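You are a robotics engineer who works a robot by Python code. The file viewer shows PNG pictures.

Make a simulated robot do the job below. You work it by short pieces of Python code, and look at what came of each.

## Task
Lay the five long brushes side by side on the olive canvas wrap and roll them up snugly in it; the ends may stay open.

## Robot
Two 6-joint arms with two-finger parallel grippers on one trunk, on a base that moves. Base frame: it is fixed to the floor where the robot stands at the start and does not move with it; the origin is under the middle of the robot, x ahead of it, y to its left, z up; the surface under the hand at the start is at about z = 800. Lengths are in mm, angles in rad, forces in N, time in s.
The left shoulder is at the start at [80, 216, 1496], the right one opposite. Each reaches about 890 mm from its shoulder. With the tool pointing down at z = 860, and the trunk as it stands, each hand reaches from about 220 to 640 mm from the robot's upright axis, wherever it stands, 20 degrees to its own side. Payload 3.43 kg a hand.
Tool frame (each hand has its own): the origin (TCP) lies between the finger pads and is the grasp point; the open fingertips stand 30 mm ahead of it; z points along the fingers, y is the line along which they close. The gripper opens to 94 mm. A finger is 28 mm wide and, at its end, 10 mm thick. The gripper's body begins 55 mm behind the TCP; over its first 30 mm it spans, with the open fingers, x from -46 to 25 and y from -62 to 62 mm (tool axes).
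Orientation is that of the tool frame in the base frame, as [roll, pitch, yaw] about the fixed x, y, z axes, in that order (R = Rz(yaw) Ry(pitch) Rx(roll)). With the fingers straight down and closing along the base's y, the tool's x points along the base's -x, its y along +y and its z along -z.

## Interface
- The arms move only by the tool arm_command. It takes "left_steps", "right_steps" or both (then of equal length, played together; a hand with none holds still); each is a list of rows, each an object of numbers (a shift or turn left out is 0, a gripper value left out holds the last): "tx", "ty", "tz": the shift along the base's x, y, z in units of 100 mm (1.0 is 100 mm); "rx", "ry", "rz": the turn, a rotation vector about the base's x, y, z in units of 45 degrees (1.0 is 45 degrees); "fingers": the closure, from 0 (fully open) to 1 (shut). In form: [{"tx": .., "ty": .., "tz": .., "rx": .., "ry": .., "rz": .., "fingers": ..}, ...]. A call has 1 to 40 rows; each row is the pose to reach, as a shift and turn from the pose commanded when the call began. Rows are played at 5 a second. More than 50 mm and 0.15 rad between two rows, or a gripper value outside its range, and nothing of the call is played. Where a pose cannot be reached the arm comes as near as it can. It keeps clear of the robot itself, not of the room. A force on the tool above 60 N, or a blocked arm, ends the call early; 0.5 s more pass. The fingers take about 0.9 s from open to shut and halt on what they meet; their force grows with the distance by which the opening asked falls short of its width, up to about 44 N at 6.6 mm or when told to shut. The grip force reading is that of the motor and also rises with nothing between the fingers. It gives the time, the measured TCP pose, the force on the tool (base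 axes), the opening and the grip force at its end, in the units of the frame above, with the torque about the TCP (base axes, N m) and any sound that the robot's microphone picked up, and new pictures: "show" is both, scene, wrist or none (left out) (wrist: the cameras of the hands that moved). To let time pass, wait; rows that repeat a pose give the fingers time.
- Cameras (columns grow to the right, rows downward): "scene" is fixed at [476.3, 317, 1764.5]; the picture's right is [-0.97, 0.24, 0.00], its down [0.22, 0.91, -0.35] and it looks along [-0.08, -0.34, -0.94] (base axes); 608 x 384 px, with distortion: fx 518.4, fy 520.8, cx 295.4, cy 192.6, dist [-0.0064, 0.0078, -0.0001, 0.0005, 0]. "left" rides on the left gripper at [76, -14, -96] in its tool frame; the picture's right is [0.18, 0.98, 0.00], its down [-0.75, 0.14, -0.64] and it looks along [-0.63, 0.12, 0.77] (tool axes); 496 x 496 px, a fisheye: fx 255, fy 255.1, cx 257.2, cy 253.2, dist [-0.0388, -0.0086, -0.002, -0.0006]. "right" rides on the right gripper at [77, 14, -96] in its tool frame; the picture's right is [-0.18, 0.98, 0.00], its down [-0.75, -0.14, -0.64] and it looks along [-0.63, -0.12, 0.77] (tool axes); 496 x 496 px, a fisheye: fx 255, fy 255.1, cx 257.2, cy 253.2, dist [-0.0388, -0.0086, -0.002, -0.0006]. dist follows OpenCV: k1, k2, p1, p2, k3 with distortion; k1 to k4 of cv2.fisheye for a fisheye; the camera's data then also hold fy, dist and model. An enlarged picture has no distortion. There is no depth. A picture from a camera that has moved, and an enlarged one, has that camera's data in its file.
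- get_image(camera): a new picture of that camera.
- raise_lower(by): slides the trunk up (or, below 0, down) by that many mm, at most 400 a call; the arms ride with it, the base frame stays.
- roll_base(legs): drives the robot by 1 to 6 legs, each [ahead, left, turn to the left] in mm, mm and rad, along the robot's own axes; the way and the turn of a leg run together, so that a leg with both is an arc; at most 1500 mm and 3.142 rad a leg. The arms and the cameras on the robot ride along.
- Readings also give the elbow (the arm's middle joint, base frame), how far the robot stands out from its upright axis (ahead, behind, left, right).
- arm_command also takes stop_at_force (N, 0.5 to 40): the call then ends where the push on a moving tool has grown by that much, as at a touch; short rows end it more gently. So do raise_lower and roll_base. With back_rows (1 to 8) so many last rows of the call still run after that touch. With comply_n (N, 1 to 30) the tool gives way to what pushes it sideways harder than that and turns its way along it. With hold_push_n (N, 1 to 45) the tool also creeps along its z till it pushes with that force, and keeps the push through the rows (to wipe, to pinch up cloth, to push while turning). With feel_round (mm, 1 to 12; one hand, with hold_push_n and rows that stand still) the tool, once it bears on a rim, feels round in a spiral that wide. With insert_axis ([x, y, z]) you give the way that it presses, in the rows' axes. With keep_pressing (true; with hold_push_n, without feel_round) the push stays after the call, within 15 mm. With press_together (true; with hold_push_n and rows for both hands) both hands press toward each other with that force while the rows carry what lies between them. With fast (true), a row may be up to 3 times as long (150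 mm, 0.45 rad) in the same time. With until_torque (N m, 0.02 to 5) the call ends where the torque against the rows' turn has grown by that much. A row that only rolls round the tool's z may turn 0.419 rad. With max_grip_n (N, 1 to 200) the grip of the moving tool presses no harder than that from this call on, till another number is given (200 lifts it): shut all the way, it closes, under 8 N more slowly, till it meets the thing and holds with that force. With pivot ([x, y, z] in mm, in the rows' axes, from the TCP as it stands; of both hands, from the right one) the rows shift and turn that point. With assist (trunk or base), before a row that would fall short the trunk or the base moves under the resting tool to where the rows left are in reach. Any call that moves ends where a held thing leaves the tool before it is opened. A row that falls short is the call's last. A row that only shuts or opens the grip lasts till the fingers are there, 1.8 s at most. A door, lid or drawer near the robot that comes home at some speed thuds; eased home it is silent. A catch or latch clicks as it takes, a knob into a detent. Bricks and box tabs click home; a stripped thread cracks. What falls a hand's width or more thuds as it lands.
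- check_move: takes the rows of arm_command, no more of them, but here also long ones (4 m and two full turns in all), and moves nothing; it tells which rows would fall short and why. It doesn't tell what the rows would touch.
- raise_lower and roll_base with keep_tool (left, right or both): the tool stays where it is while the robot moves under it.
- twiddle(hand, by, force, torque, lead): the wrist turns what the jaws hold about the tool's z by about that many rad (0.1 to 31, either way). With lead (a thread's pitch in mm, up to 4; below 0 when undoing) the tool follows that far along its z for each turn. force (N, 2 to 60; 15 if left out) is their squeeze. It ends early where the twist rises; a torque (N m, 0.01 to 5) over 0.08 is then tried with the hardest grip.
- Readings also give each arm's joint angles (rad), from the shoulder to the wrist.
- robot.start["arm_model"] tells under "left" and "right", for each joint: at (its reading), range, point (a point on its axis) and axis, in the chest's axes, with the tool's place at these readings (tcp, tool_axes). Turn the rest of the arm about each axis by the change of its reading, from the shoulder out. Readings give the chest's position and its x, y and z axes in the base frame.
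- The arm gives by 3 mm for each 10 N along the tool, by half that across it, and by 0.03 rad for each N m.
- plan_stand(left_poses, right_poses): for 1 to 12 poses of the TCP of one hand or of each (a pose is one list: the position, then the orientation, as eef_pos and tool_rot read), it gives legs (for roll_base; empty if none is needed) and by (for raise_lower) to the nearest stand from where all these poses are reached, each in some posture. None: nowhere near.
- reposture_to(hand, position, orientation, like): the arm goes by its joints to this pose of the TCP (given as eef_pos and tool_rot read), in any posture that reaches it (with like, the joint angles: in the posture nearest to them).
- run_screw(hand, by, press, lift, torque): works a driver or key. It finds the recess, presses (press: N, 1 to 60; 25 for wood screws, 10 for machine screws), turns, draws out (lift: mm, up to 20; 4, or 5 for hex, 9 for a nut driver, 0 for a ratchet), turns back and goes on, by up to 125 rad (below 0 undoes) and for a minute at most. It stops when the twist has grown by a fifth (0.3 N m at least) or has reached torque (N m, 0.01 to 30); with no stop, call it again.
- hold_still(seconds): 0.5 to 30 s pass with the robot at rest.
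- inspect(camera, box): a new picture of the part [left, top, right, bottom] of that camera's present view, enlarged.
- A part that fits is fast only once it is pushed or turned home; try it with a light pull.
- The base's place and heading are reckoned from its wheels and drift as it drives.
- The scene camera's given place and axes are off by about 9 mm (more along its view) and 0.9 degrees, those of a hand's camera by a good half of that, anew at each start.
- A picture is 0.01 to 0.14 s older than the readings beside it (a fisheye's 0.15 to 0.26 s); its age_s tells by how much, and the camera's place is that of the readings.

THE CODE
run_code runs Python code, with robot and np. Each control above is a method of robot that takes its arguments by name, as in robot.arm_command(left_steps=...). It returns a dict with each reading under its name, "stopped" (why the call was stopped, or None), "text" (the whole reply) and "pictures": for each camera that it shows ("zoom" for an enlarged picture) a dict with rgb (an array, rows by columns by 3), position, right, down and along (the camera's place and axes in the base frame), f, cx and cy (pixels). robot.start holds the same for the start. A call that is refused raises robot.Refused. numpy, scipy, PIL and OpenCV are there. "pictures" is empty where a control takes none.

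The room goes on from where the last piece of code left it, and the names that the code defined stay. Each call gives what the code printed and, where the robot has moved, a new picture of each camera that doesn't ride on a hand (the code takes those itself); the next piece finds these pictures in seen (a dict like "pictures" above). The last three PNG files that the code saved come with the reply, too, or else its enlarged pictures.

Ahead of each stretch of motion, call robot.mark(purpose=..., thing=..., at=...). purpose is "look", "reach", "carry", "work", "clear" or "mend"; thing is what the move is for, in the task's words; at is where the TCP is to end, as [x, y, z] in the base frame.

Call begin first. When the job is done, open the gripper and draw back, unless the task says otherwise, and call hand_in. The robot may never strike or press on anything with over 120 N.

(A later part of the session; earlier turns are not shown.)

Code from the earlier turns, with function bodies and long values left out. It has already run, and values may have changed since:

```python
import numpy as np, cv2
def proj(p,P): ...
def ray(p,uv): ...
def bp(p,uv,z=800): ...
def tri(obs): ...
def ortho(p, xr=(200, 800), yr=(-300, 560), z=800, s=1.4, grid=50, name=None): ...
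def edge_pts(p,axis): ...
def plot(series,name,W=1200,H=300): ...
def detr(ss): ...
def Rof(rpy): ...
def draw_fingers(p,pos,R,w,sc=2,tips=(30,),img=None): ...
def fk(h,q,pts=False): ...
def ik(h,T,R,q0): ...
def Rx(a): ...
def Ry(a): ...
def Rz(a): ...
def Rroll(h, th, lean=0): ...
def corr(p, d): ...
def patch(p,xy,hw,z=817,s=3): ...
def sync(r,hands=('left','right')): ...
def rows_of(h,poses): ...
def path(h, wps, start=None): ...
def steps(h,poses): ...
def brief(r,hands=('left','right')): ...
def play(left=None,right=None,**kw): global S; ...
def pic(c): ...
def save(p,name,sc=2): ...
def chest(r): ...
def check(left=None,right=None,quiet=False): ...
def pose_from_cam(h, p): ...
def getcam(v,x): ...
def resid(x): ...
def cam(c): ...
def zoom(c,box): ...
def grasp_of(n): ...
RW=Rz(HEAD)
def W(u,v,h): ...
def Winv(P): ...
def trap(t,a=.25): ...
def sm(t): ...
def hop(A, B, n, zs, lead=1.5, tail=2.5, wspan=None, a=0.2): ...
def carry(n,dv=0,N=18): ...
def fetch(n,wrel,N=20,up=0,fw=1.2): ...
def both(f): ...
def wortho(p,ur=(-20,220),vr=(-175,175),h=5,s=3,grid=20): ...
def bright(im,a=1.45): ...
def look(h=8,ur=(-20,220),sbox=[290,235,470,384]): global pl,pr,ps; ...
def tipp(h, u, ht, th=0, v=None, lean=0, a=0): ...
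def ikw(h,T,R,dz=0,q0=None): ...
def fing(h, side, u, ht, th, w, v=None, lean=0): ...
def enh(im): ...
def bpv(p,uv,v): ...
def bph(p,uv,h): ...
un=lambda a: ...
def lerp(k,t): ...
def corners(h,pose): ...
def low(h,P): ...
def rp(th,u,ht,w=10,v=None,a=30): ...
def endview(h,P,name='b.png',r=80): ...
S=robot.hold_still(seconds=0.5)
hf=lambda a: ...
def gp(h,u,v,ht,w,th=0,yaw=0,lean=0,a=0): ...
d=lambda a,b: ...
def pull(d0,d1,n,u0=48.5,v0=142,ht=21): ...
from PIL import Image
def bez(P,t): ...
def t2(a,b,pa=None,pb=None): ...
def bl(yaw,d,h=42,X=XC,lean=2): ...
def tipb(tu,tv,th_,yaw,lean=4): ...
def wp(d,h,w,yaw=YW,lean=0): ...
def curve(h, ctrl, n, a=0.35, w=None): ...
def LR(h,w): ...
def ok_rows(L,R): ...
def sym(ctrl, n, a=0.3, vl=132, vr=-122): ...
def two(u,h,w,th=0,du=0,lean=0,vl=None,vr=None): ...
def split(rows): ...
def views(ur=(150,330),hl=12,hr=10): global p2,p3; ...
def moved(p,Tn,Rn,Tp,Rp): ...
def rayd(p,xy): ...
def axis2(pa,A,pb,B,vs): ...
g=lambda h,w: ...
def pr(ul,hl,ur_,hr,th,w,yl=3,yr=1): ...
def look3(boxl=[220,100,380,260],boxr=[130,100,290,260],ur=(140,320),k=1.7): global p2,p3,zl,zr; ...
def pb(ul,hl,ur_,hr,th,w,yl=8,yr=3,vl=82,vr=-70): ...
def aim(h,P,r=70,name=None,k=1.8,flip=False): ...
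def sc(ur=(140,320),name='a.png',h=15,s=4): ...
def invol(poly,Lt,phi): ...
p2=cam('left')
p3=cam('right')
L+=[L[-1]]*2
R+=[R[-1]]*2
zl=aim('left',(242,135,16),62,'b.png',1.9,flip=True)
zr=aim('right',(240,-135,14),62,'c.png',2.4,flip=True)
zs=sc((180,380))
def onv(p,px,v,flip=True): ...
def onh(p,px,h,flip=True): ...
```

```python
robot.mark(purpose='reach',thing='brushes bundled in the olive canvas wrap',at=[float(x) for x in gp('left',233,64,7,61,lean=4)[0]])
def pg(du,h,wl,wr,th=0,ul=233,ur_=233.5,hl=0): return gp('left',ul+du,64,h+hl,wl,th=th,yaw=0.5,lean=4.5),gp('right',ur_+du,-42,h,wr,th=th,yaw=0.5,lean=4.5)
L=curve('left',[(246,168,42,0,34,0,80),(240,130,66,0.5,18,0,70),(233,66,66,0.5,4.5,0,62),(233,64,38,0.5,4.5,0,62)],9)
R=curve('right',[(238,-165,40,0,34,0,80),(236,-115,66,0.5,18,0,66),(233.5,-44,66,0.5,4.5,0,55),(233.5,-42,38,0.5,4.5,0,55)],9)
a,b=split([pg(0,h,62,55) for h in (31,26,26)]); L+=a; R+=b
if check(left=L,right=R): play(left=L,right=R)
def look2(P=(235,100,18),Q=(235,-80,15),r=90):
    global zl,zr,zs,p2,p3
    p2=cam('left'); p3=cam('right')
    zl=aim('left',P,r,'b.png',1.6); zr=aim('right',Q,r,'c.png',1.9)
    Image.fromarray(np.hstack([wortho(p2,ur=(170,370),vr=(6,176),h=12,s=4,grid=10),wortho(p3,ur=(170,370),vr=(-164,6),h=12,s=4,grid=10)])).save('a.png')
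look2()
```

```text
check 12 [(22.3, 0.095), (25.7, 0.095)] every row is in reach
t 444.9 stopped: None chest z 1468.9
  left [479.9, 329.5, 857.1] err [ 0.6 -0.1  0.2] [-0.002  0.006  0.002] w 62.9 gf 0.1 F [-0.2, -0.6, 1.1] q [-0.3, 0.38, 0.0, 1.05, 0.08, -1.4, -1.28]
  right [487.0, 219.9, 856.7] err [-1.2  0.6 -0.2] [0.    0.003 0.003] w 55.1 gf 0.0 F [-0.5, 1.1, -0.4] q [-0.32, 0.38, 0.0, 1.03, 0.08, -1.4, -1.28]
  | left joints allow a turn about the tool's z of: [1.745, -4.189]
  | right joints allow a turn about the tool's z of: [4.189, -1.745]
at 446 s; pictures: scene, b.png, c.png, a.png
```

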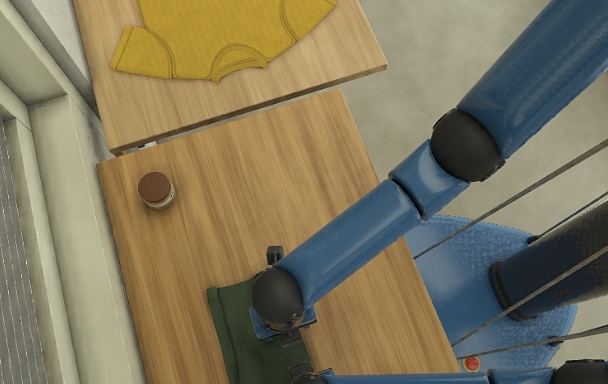

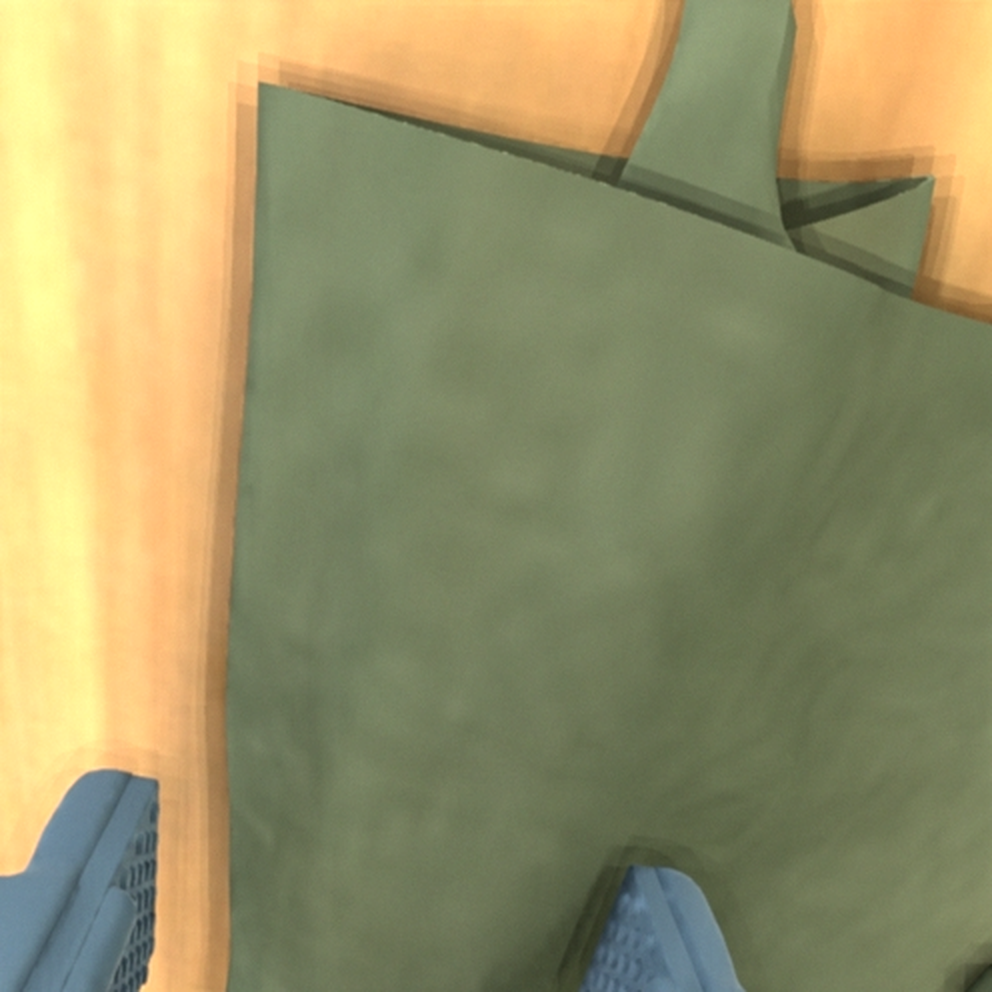

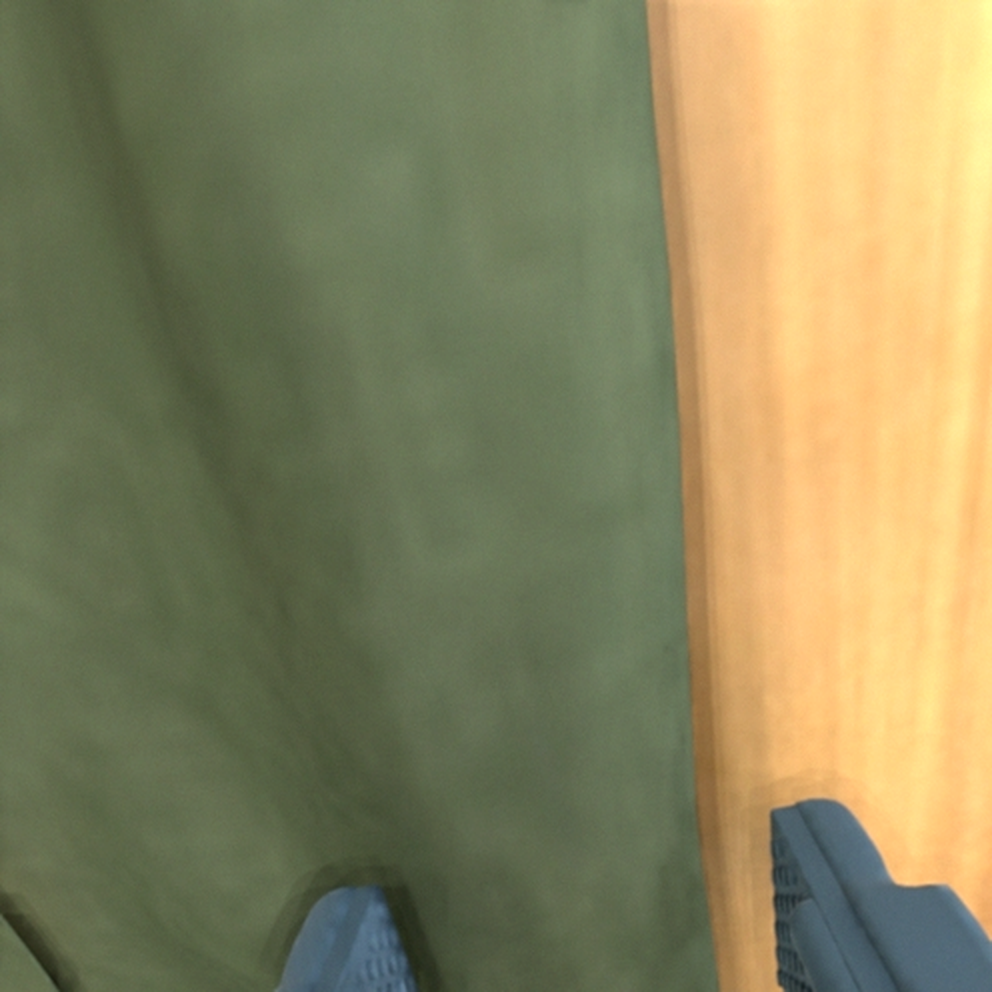

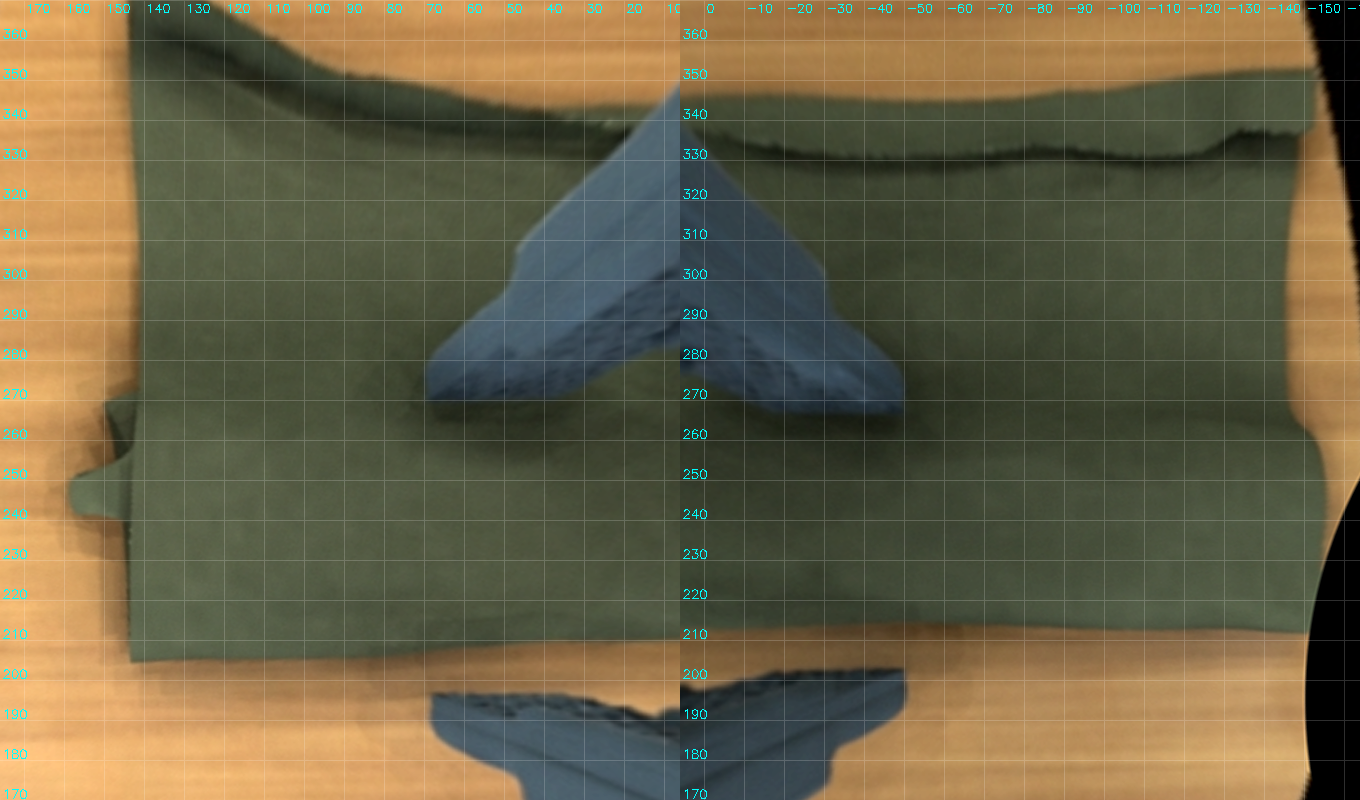

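```python
def Fm(h): return np.array(S[h+'_wrist_force'])
for hs in ([22,19,19],[16,14,14],[12,10.5,10.5],[9,7.5,7.5]):
    L,R=split([pg(0.5,h,62,55) for h in hs])
    if not check(left=L,right=R,quiet=True): break
    play(left=L,right=R)
    if max(Fm('left')[2],Fm('right')[2])>2.5: break
look2()
```

```text
t 446.7 stopped: None chest z 1468.9
  left [480.6, 329.9, 849.0] err [ 0.8  0.2 -0.9] [-0.002  0.006  0.002] w 62.9 gf 0.1 F [0.1, 0.0, 0.2] q [-0.29, 0.38, 0.0, 1.01, 0.08, -1.38, -1.28]
  right [486.8, 219.1, 848.8] err [-1.9 -0.2 -1.1] [0.    0.003 0.003] w 55.1 gf 0.0 F [0.1, 0.4, 0.2] q [-0.32, 0.39, 0.0, 1.0, 0.08, -1.37, -1.28]
  | left joints allow a turn about the tool's z of: [1.571, -4.189]
  | right joints allow a turn about the tool's z of: [4.189, -1.745]
t 447.6 stopped: None chest z 1468.9
  left [479.7, 330.9, 844.7] err [-0.1  1.2 -0.2] [-0.002  0.006  0.002] w 62.9 gf 0.1 F [0.1, -0.4, -0.3] q [-0.29, 0.39, 0.0, 0.98, 0.08, -1.36, -1.29]
  right [486.7, 219.3, 845.3] err [-2.  -0.   0.4] [0.    0.003 0.003] w 55.4 gf 0.1 F [0.5, 0.3, 0.2] q [-0.32, 0.4, 0.0, 0.98, 0.08, -1.35, -1.28]
  | left joints allow a turn about the tool's z of: [1.571, -4.189]
  | right joints allow a turn about the tool's z of: [4.189, -1.571]
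t 448.5 stopped: None chest z 1468.9
  left [480.5, 330.0, 842.7] err [0.7 0.3 1.3] [-0.003  0.005  0.002] w 62.9 gf 0.5 F [1.1, -0.4, 0.9] q [-0.29, 0.39, 0.0, 0.97, 0.08, -1.34, -1.29]
  right [487.8, 218.3, 841.4] err [-0.9 -1.  -0. ] [0.    0.003 0.003] w 55.4 gf 0.1 F [0.4, -0.1, 0.2] q [-0.32, 0.4, 0.0, 0.96, 0.08, -1.34, -1.28]
  | left joints allow a turn about the tool's z of: [1.571, -4.189]
  | right joints allow a turn about the tool's z of: [4.189, -1.571]
t 449.3 stopped: None chest z 1468.9
  left [481.3, 329.9, 837.1] err [ 1.5  0.2 -1.3] [-0.003  0.005  0.002] w 62.9 gf 0.3 F [0.6, -0.6, 1.1] q [-0.29, 0.4, 0.0, 0.95, 0.08, -1.33, -1.29]
  right [487.9, 218.6, 839.3] err [-0.8 -0.7  0.9] [0.    0.003 0.003] w 55.4 gf 0.0 F [-0.3, 0.4, 1.1] q [-0.32, 0.4, 0.0, 0.94, 0.08, -1.32, -1.28]
  | left joints allow a turn about the tool's z of: [1.571, -4.189]
  | right joints allow a turn about the tool's z of: [4.189, -1.571]
at 449 s; pictures: scene, b.png, c.png, a.png
```

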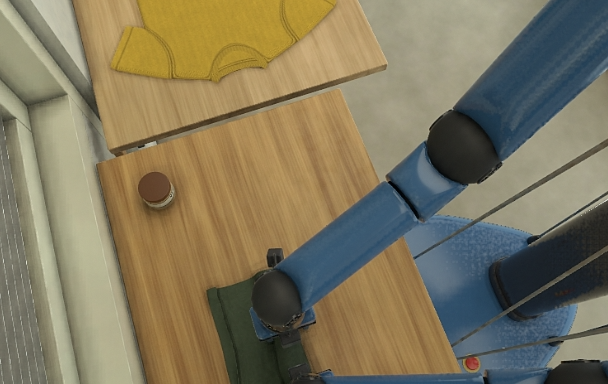

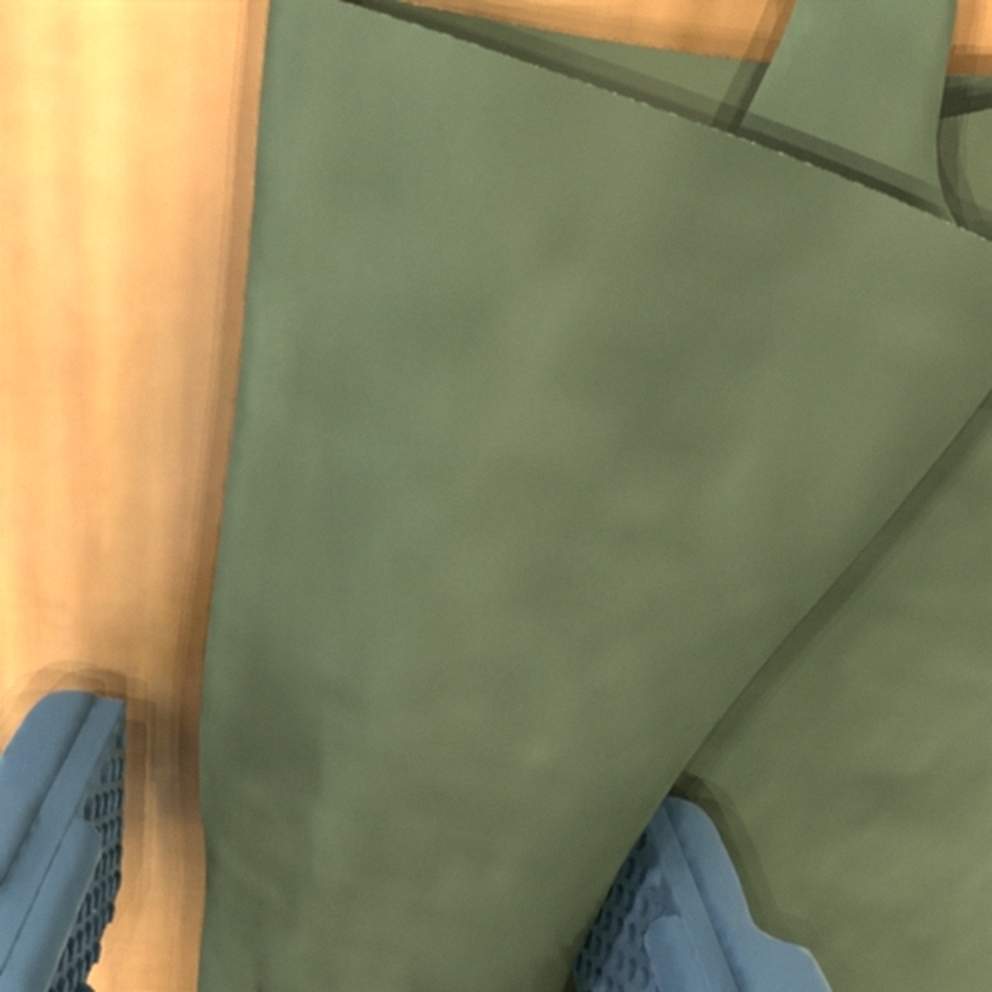

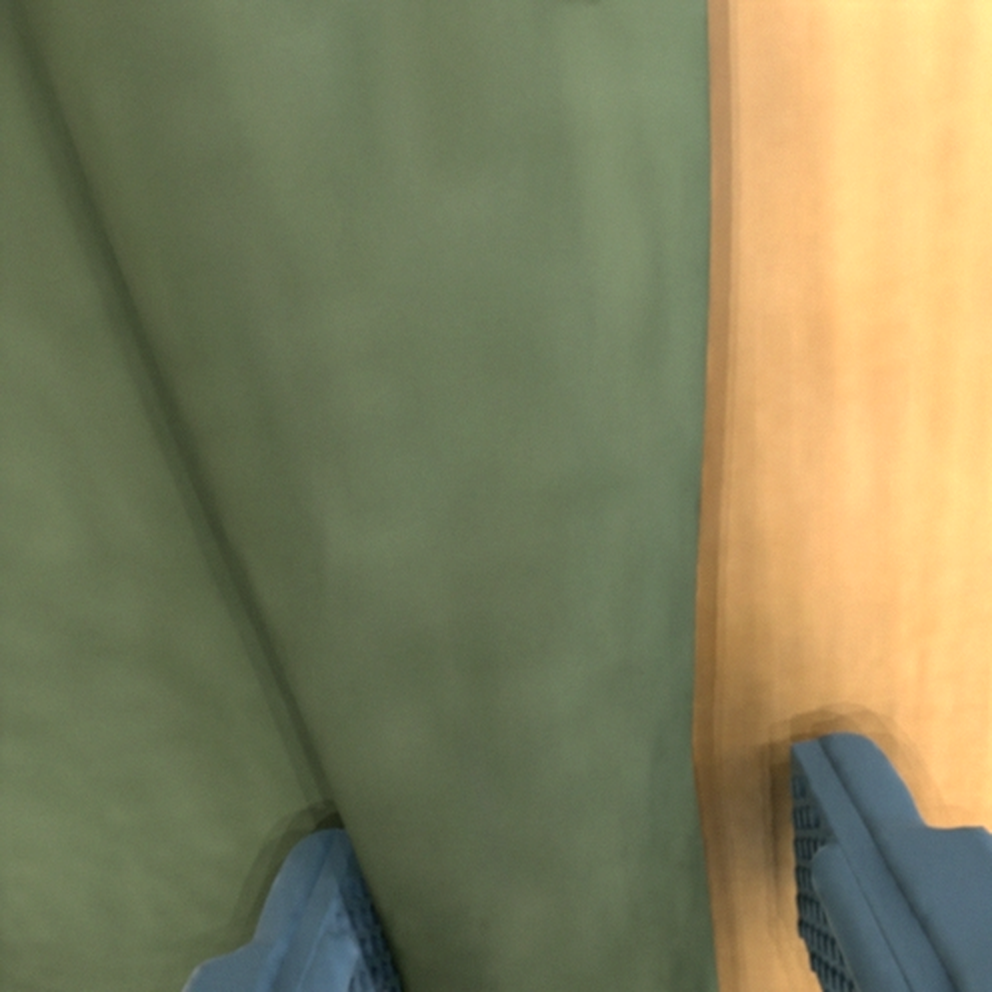

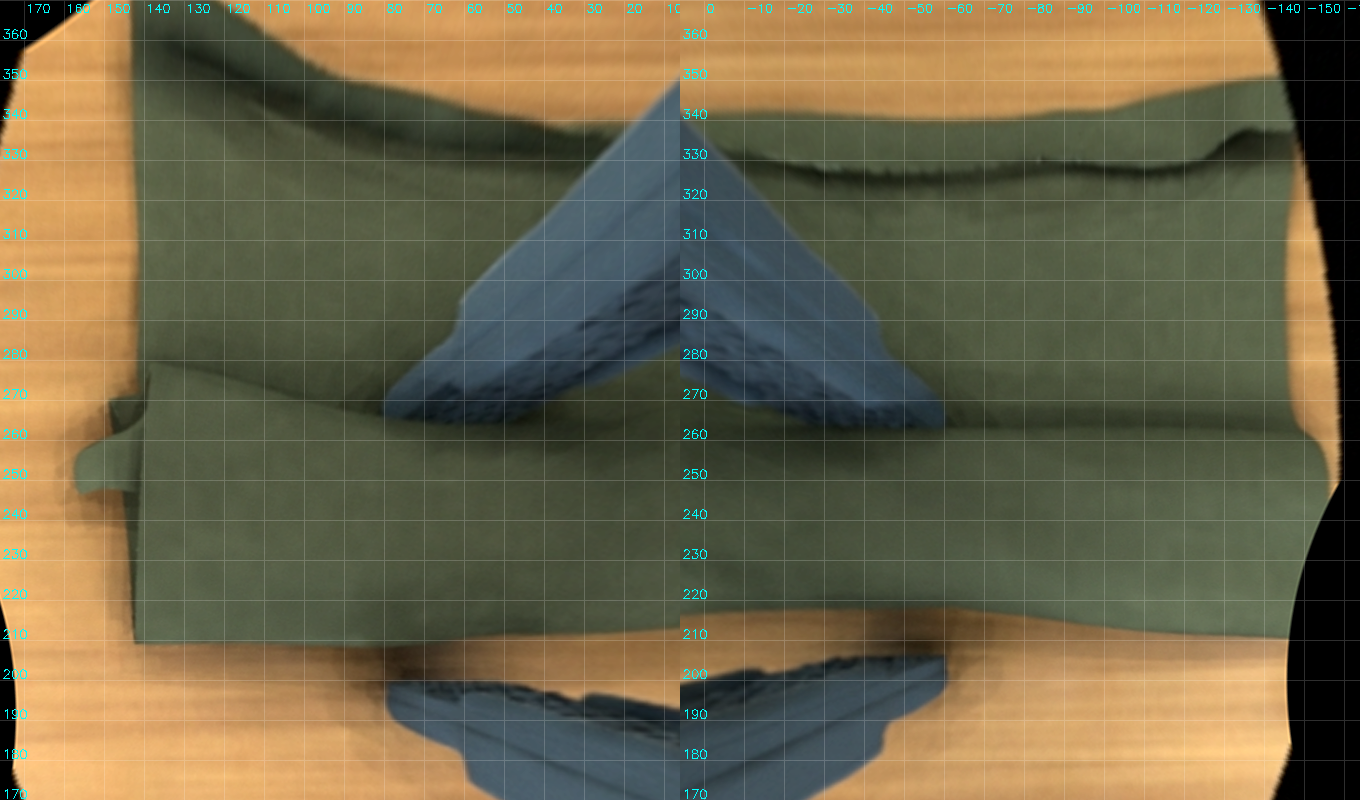

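```python
robot.mark(purpose='work',thing='brushes bundled in the olive canvas wrap',at=[float(x) for x in gp('left',237,64,7,50,lean=4)[0]])
def pg2(ul,hl,wl,ur_,hr,wr,th=0): return gp('left',ul,64,hl,wl,th=th,yaw=0.5,lean=4.5),gp('right',ur_,-42,hr,wr,th=th,yaw=0.5,lean=4.5)
L,R=split([pg2(234.5,7.3,59,236.5,6.3,50),pg2(235.5,7.3,57,238.5,6,46),pg2(235.5,7.3,57,238.5,6,46)])
if check(left=L,right=R): play(left=L,right=R)
L=[pg2(236,7.3,38,238.5,6,46)[0]]
play(left=L,max_grip_n=2.5)
look2()
```

```text
check 3 [(1.0, 0.0), (2.8, 0.0)] every row is in reach
t 450.1 stopped: None chest z 1468.9
  left [482.7, 329.8, 837.1] err [ 0.9 -0.  -1.1] [-0.003  0.003  0.002] w 56.7 gf 0.1 F [0.7, 0.3, 1.0] q [-0.29, 0.4, 0.0, 0.94, 0.08, -1.32, -1.29]
  right [492.0, 219.1, 837.1] err [-1.2 -0.6  0.2] [0.    0.003 0.003] w 46.3 gf 0.1 F [0.3, -0.4, 0.4] q [-0.31, 0.42, 0.0, 0.9, 0.08, -1.3, -1.29]
  | left joints allow a turn about the tool's z of: [1.571, -4.189]
  | right joints allow a turn about the tool's z of: [4.189, -1.571]
t 451.1 stopped: None chest z 1468.9
  left [484.0, 330.7, 837.8] err [ 1.7  0.8 -0.4] [-0.002  0.002  0.002] w 51.3 gf 2.0 F [-0.2, -0.4, 0.9] q [-0.29, 0.4, 0.0, 0.94, 0.08, -1.32, -1.29]
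  | left joints allow a turn about the tool's z of: [1.571, -4.189]
at 451 s; pictures: scene, b.png, c.png, a.png
```

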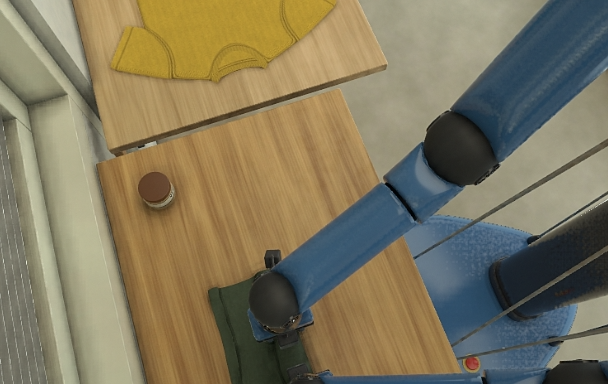

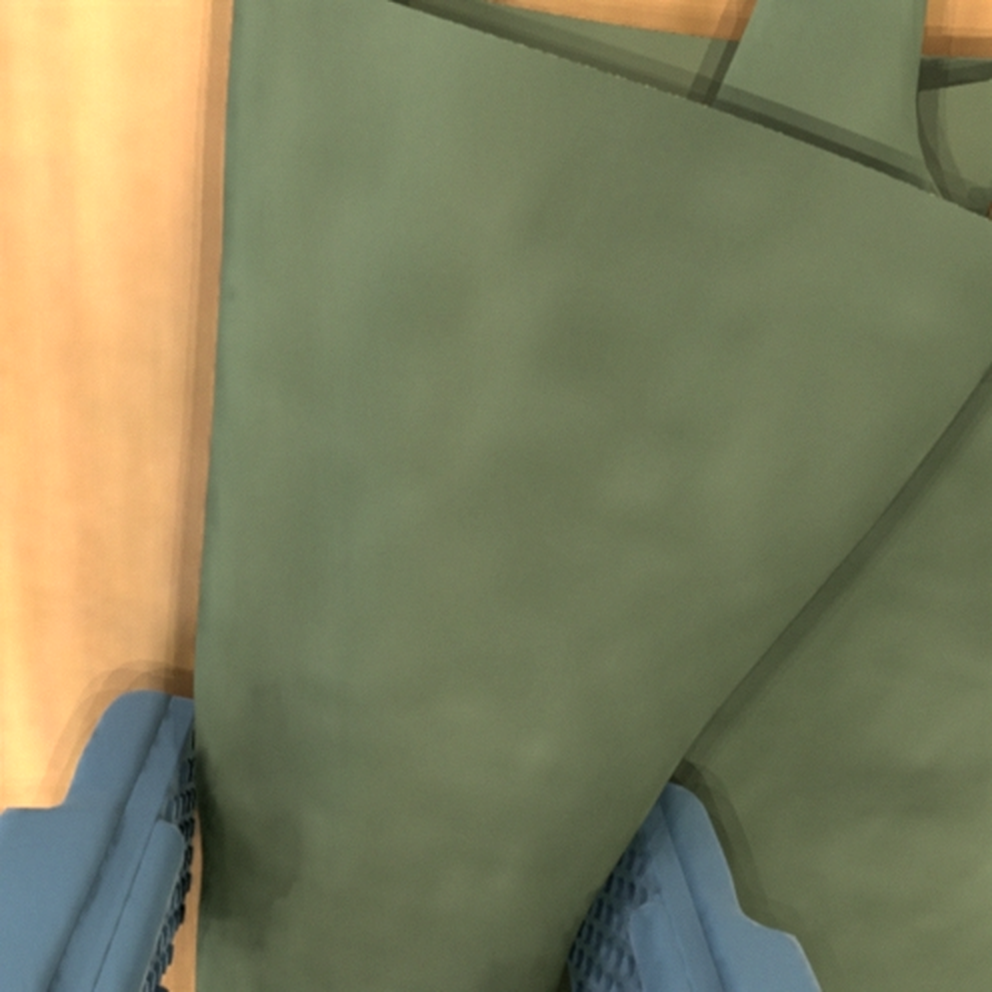

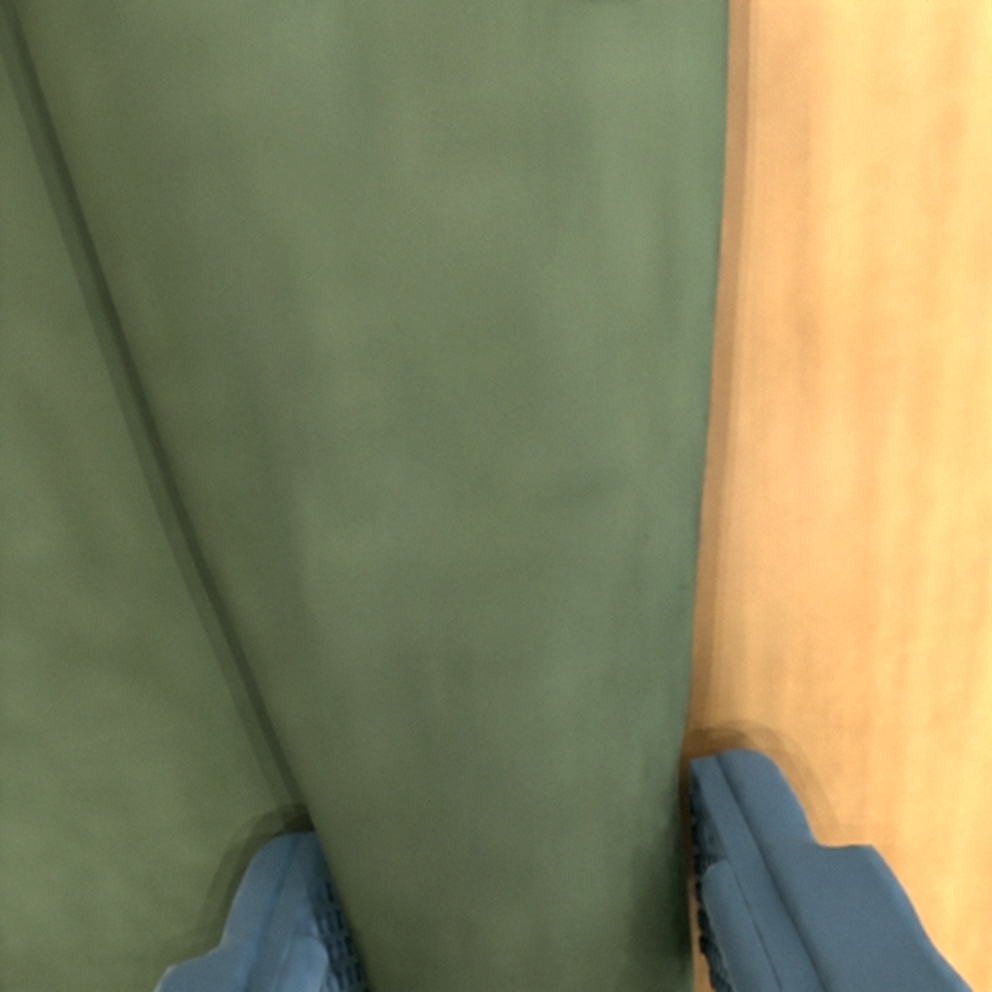

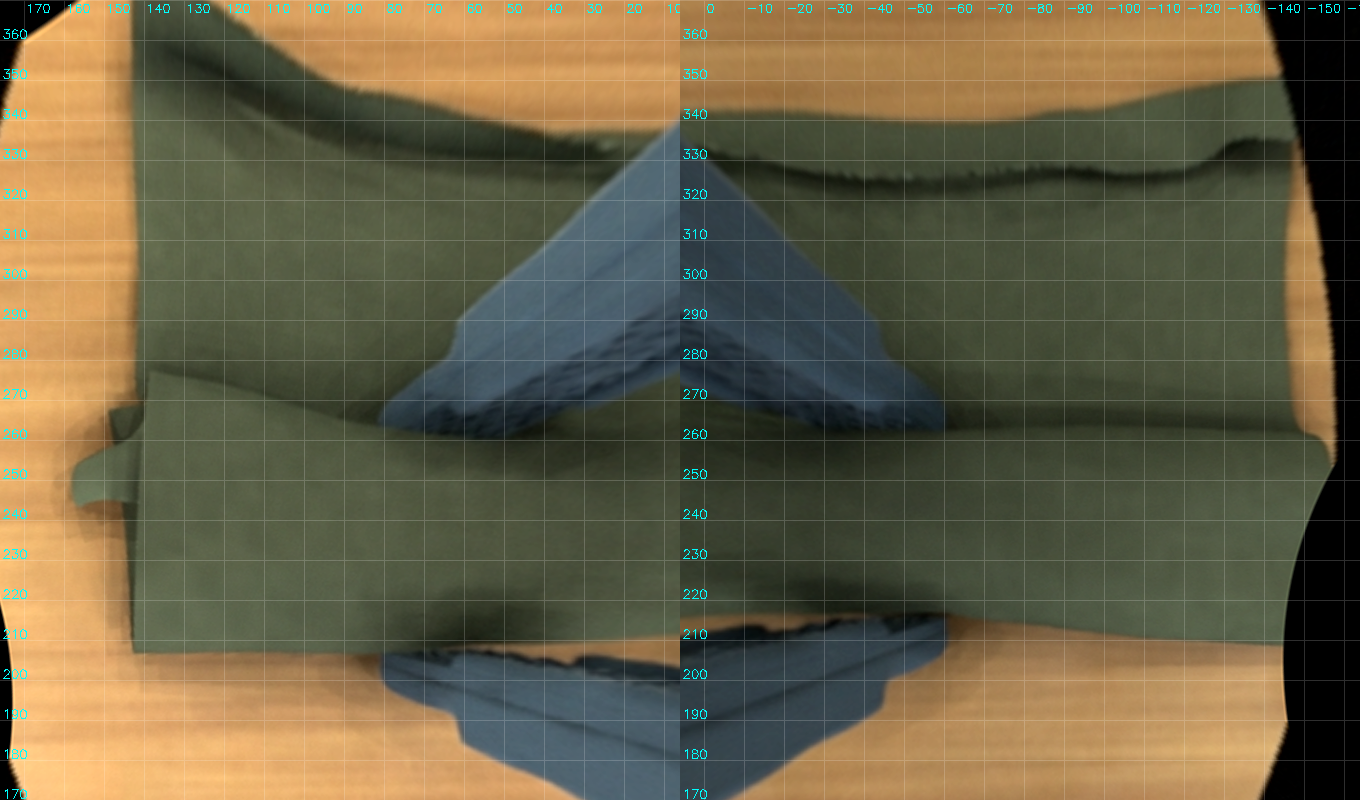

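```python
R=[pg2(236,7.3,38,240.5,6,25)[1]]
play(right=R,max_grip_n=1.8)
print('left w',S['left_grip_width'],S['left_grip_force'])
look2()
```

```text
t 452.5 stopped: None chest z 1468.9
  right [494.7, 218.9, 836.7] err [-0.5 -0.9 -0.2] [0.    0.003 0.003] w 40.7 gf 0.2 F [0.3, 0.2, 0.2] q [-0.31, 0.44, 0.0, 0.88, 0.08, -1.3, -1.29]
  | right joints allow a turn about the tool's z of: [4.189, -1.571]
left w 50.2 0.2
at 453 s; pictures: scene, b.png, c.png, a.png
```

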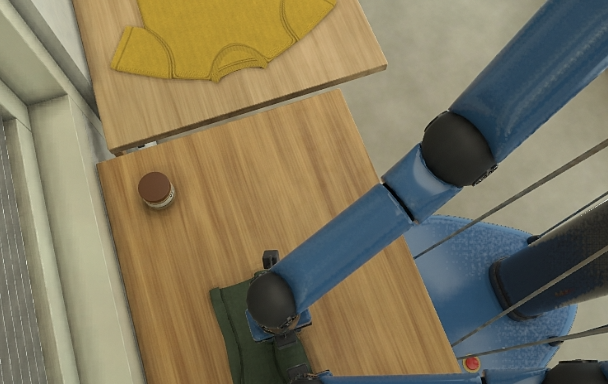

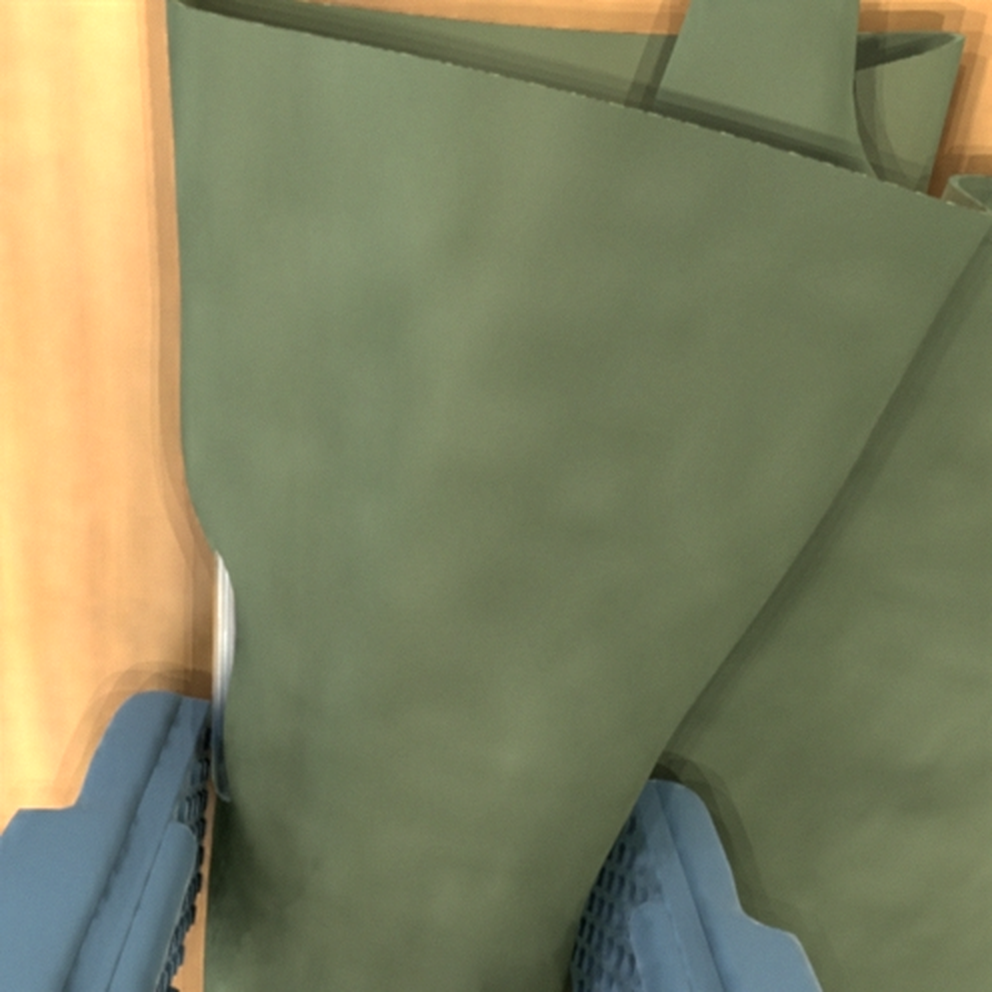

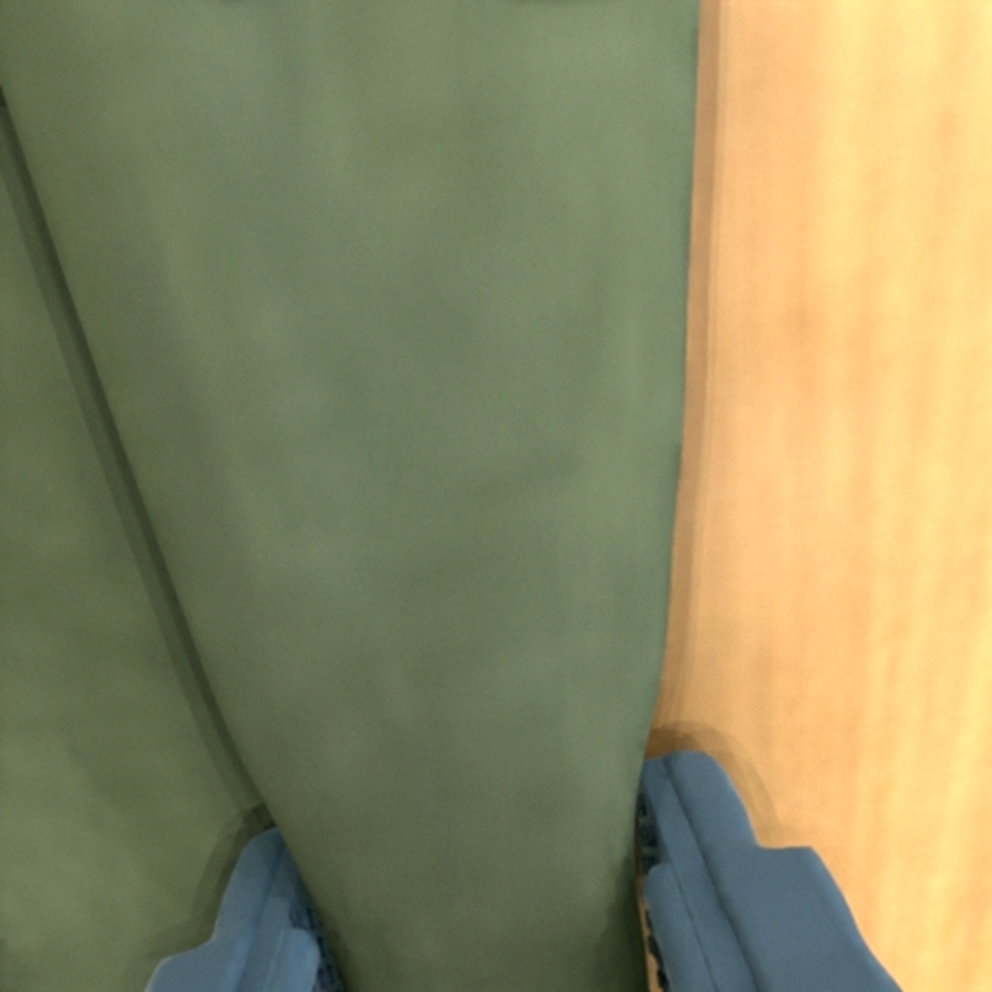

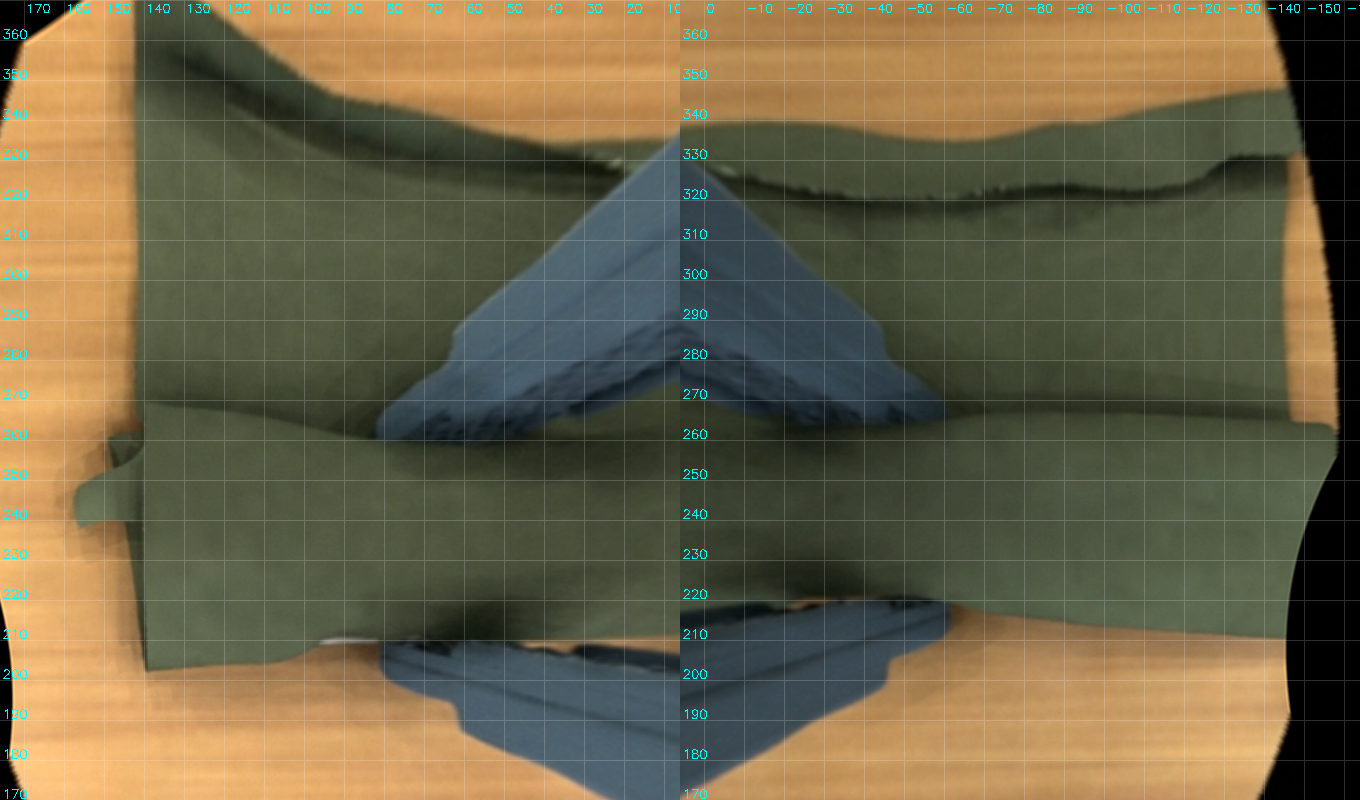

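```python
S=robot.hold_still(seconds=0.5)
print(S['text'][:1500])
zl=aim('left',(212,90,12),45,'b.png',1.6)
```

```text
time_s: 453.2
left_eef_pos: [483.7, 331.1, 837.8]
left_tool_rot: [-3.135, 0.077, 1.656]
left_wrist_force: [0.3, 0.9, -0.5]
left_mean force: [0.72, -0.23, 0.47]
left_ft_torque: [-0.03, -0.04, 0.03]
left_grip_width: 47.2
left_grip_force: 16.6
left_joint angles: [-0.293, 0.407, 0.0, 0.935, 0.077, -1.325, -1.285]
left_elbow: [187.1, 409.6, 1130.5]
right_eef_pos: [494.8, 218.9, 837.1]
right_tool_rot: [3.137, 0.082, -1.485]
right_wrist_force: [-0.1, -1.0, 0.0]
right_mean force: [-0.13, -0.05, 0.1]
right_ft_torque: [0.03, 0.02, 0.0]
right_grip_width: 39.9
right_grip_force: 0.9
right_joint angles: [-0.312, 0.436, 0.0, 0.881, 0.08, -1.3, -1.292]
right_elbow: [220.2, 89.2, 1136.2]
trunk travel left (down, up): [-780.0, 60.0]
robot x, y, heading: [-48.9, 229.6, 0.067]
stands out: [590.0, 373.0, 371.0, 360.0]
chest position: [-49.1, 228.7, 1468.9]
chest axes: [[0.9972, 0.0754, -0.0003], [-0.0754, 0.9972, 0.0], [0.0003, 0.0, 1.0]]
at 453 s; pictures: scene, b.png
```

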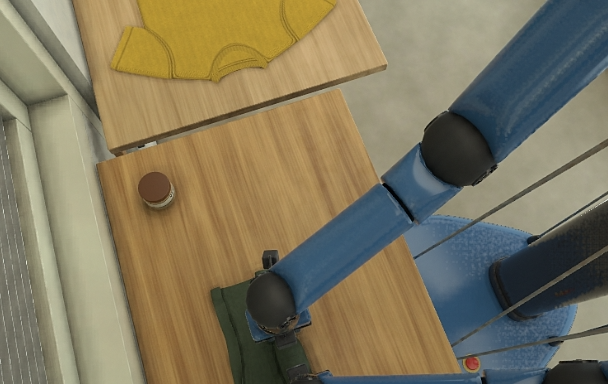

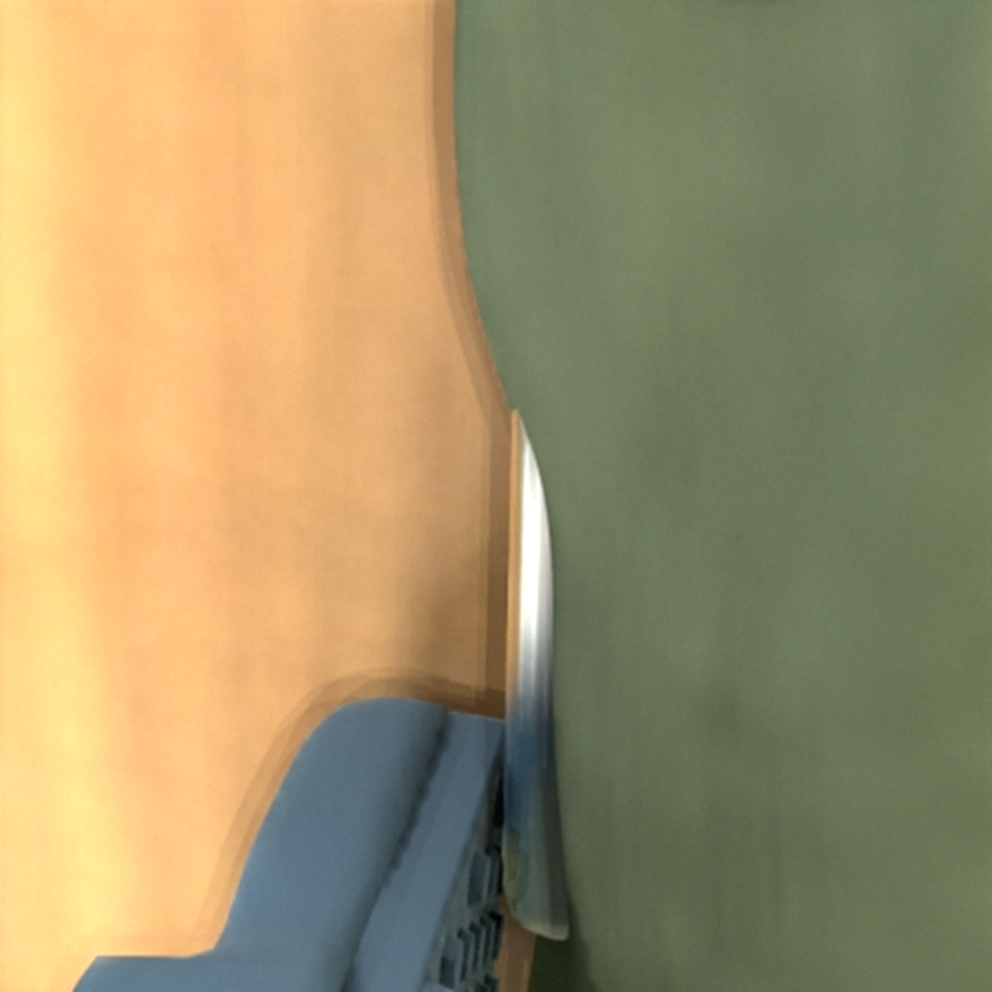

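```python
L,R=split([pg2(236.5,8,46,240.5,6.5,37.5)]*2)
play(left=L,right=R,max_grip_n=200)
zl=aim('left',(235,100,18),90,'b.png',1.6); zr=aim('right',(238,-85,15),90,'c.png',1.9)
```

```text
t 462.5 stopped: None chest z 1468.9
  left [483.7, 330.5, 839.3] err [0.9 0.6 0.4] [0.006 0.004 0.   ] w 46.2 gf 0.0 F [-0.8, 0.0, -0.1] q [-0.3, 0.41, 0.0, 0.94, 0.07, -1.33, -1.28]
  right [494.8, 219.3, 837.1] err [-0.4 -0.5 -0.3] [-0.002  0.009 -0.   ] w 37.2 gf 0.2 F [-0.8, 0.3, -0.7] q [-0.31, 0.44, 0.0, 0.87, 0.08, -1.3, -1.28]
  | left joints allow a turn about the tool's z of: [1.571, -4.189]
  | right joints allow a turn about the tool's z of: [4.189, -1.571]
at 464 s; pictures: scene, b.png, c.png
```

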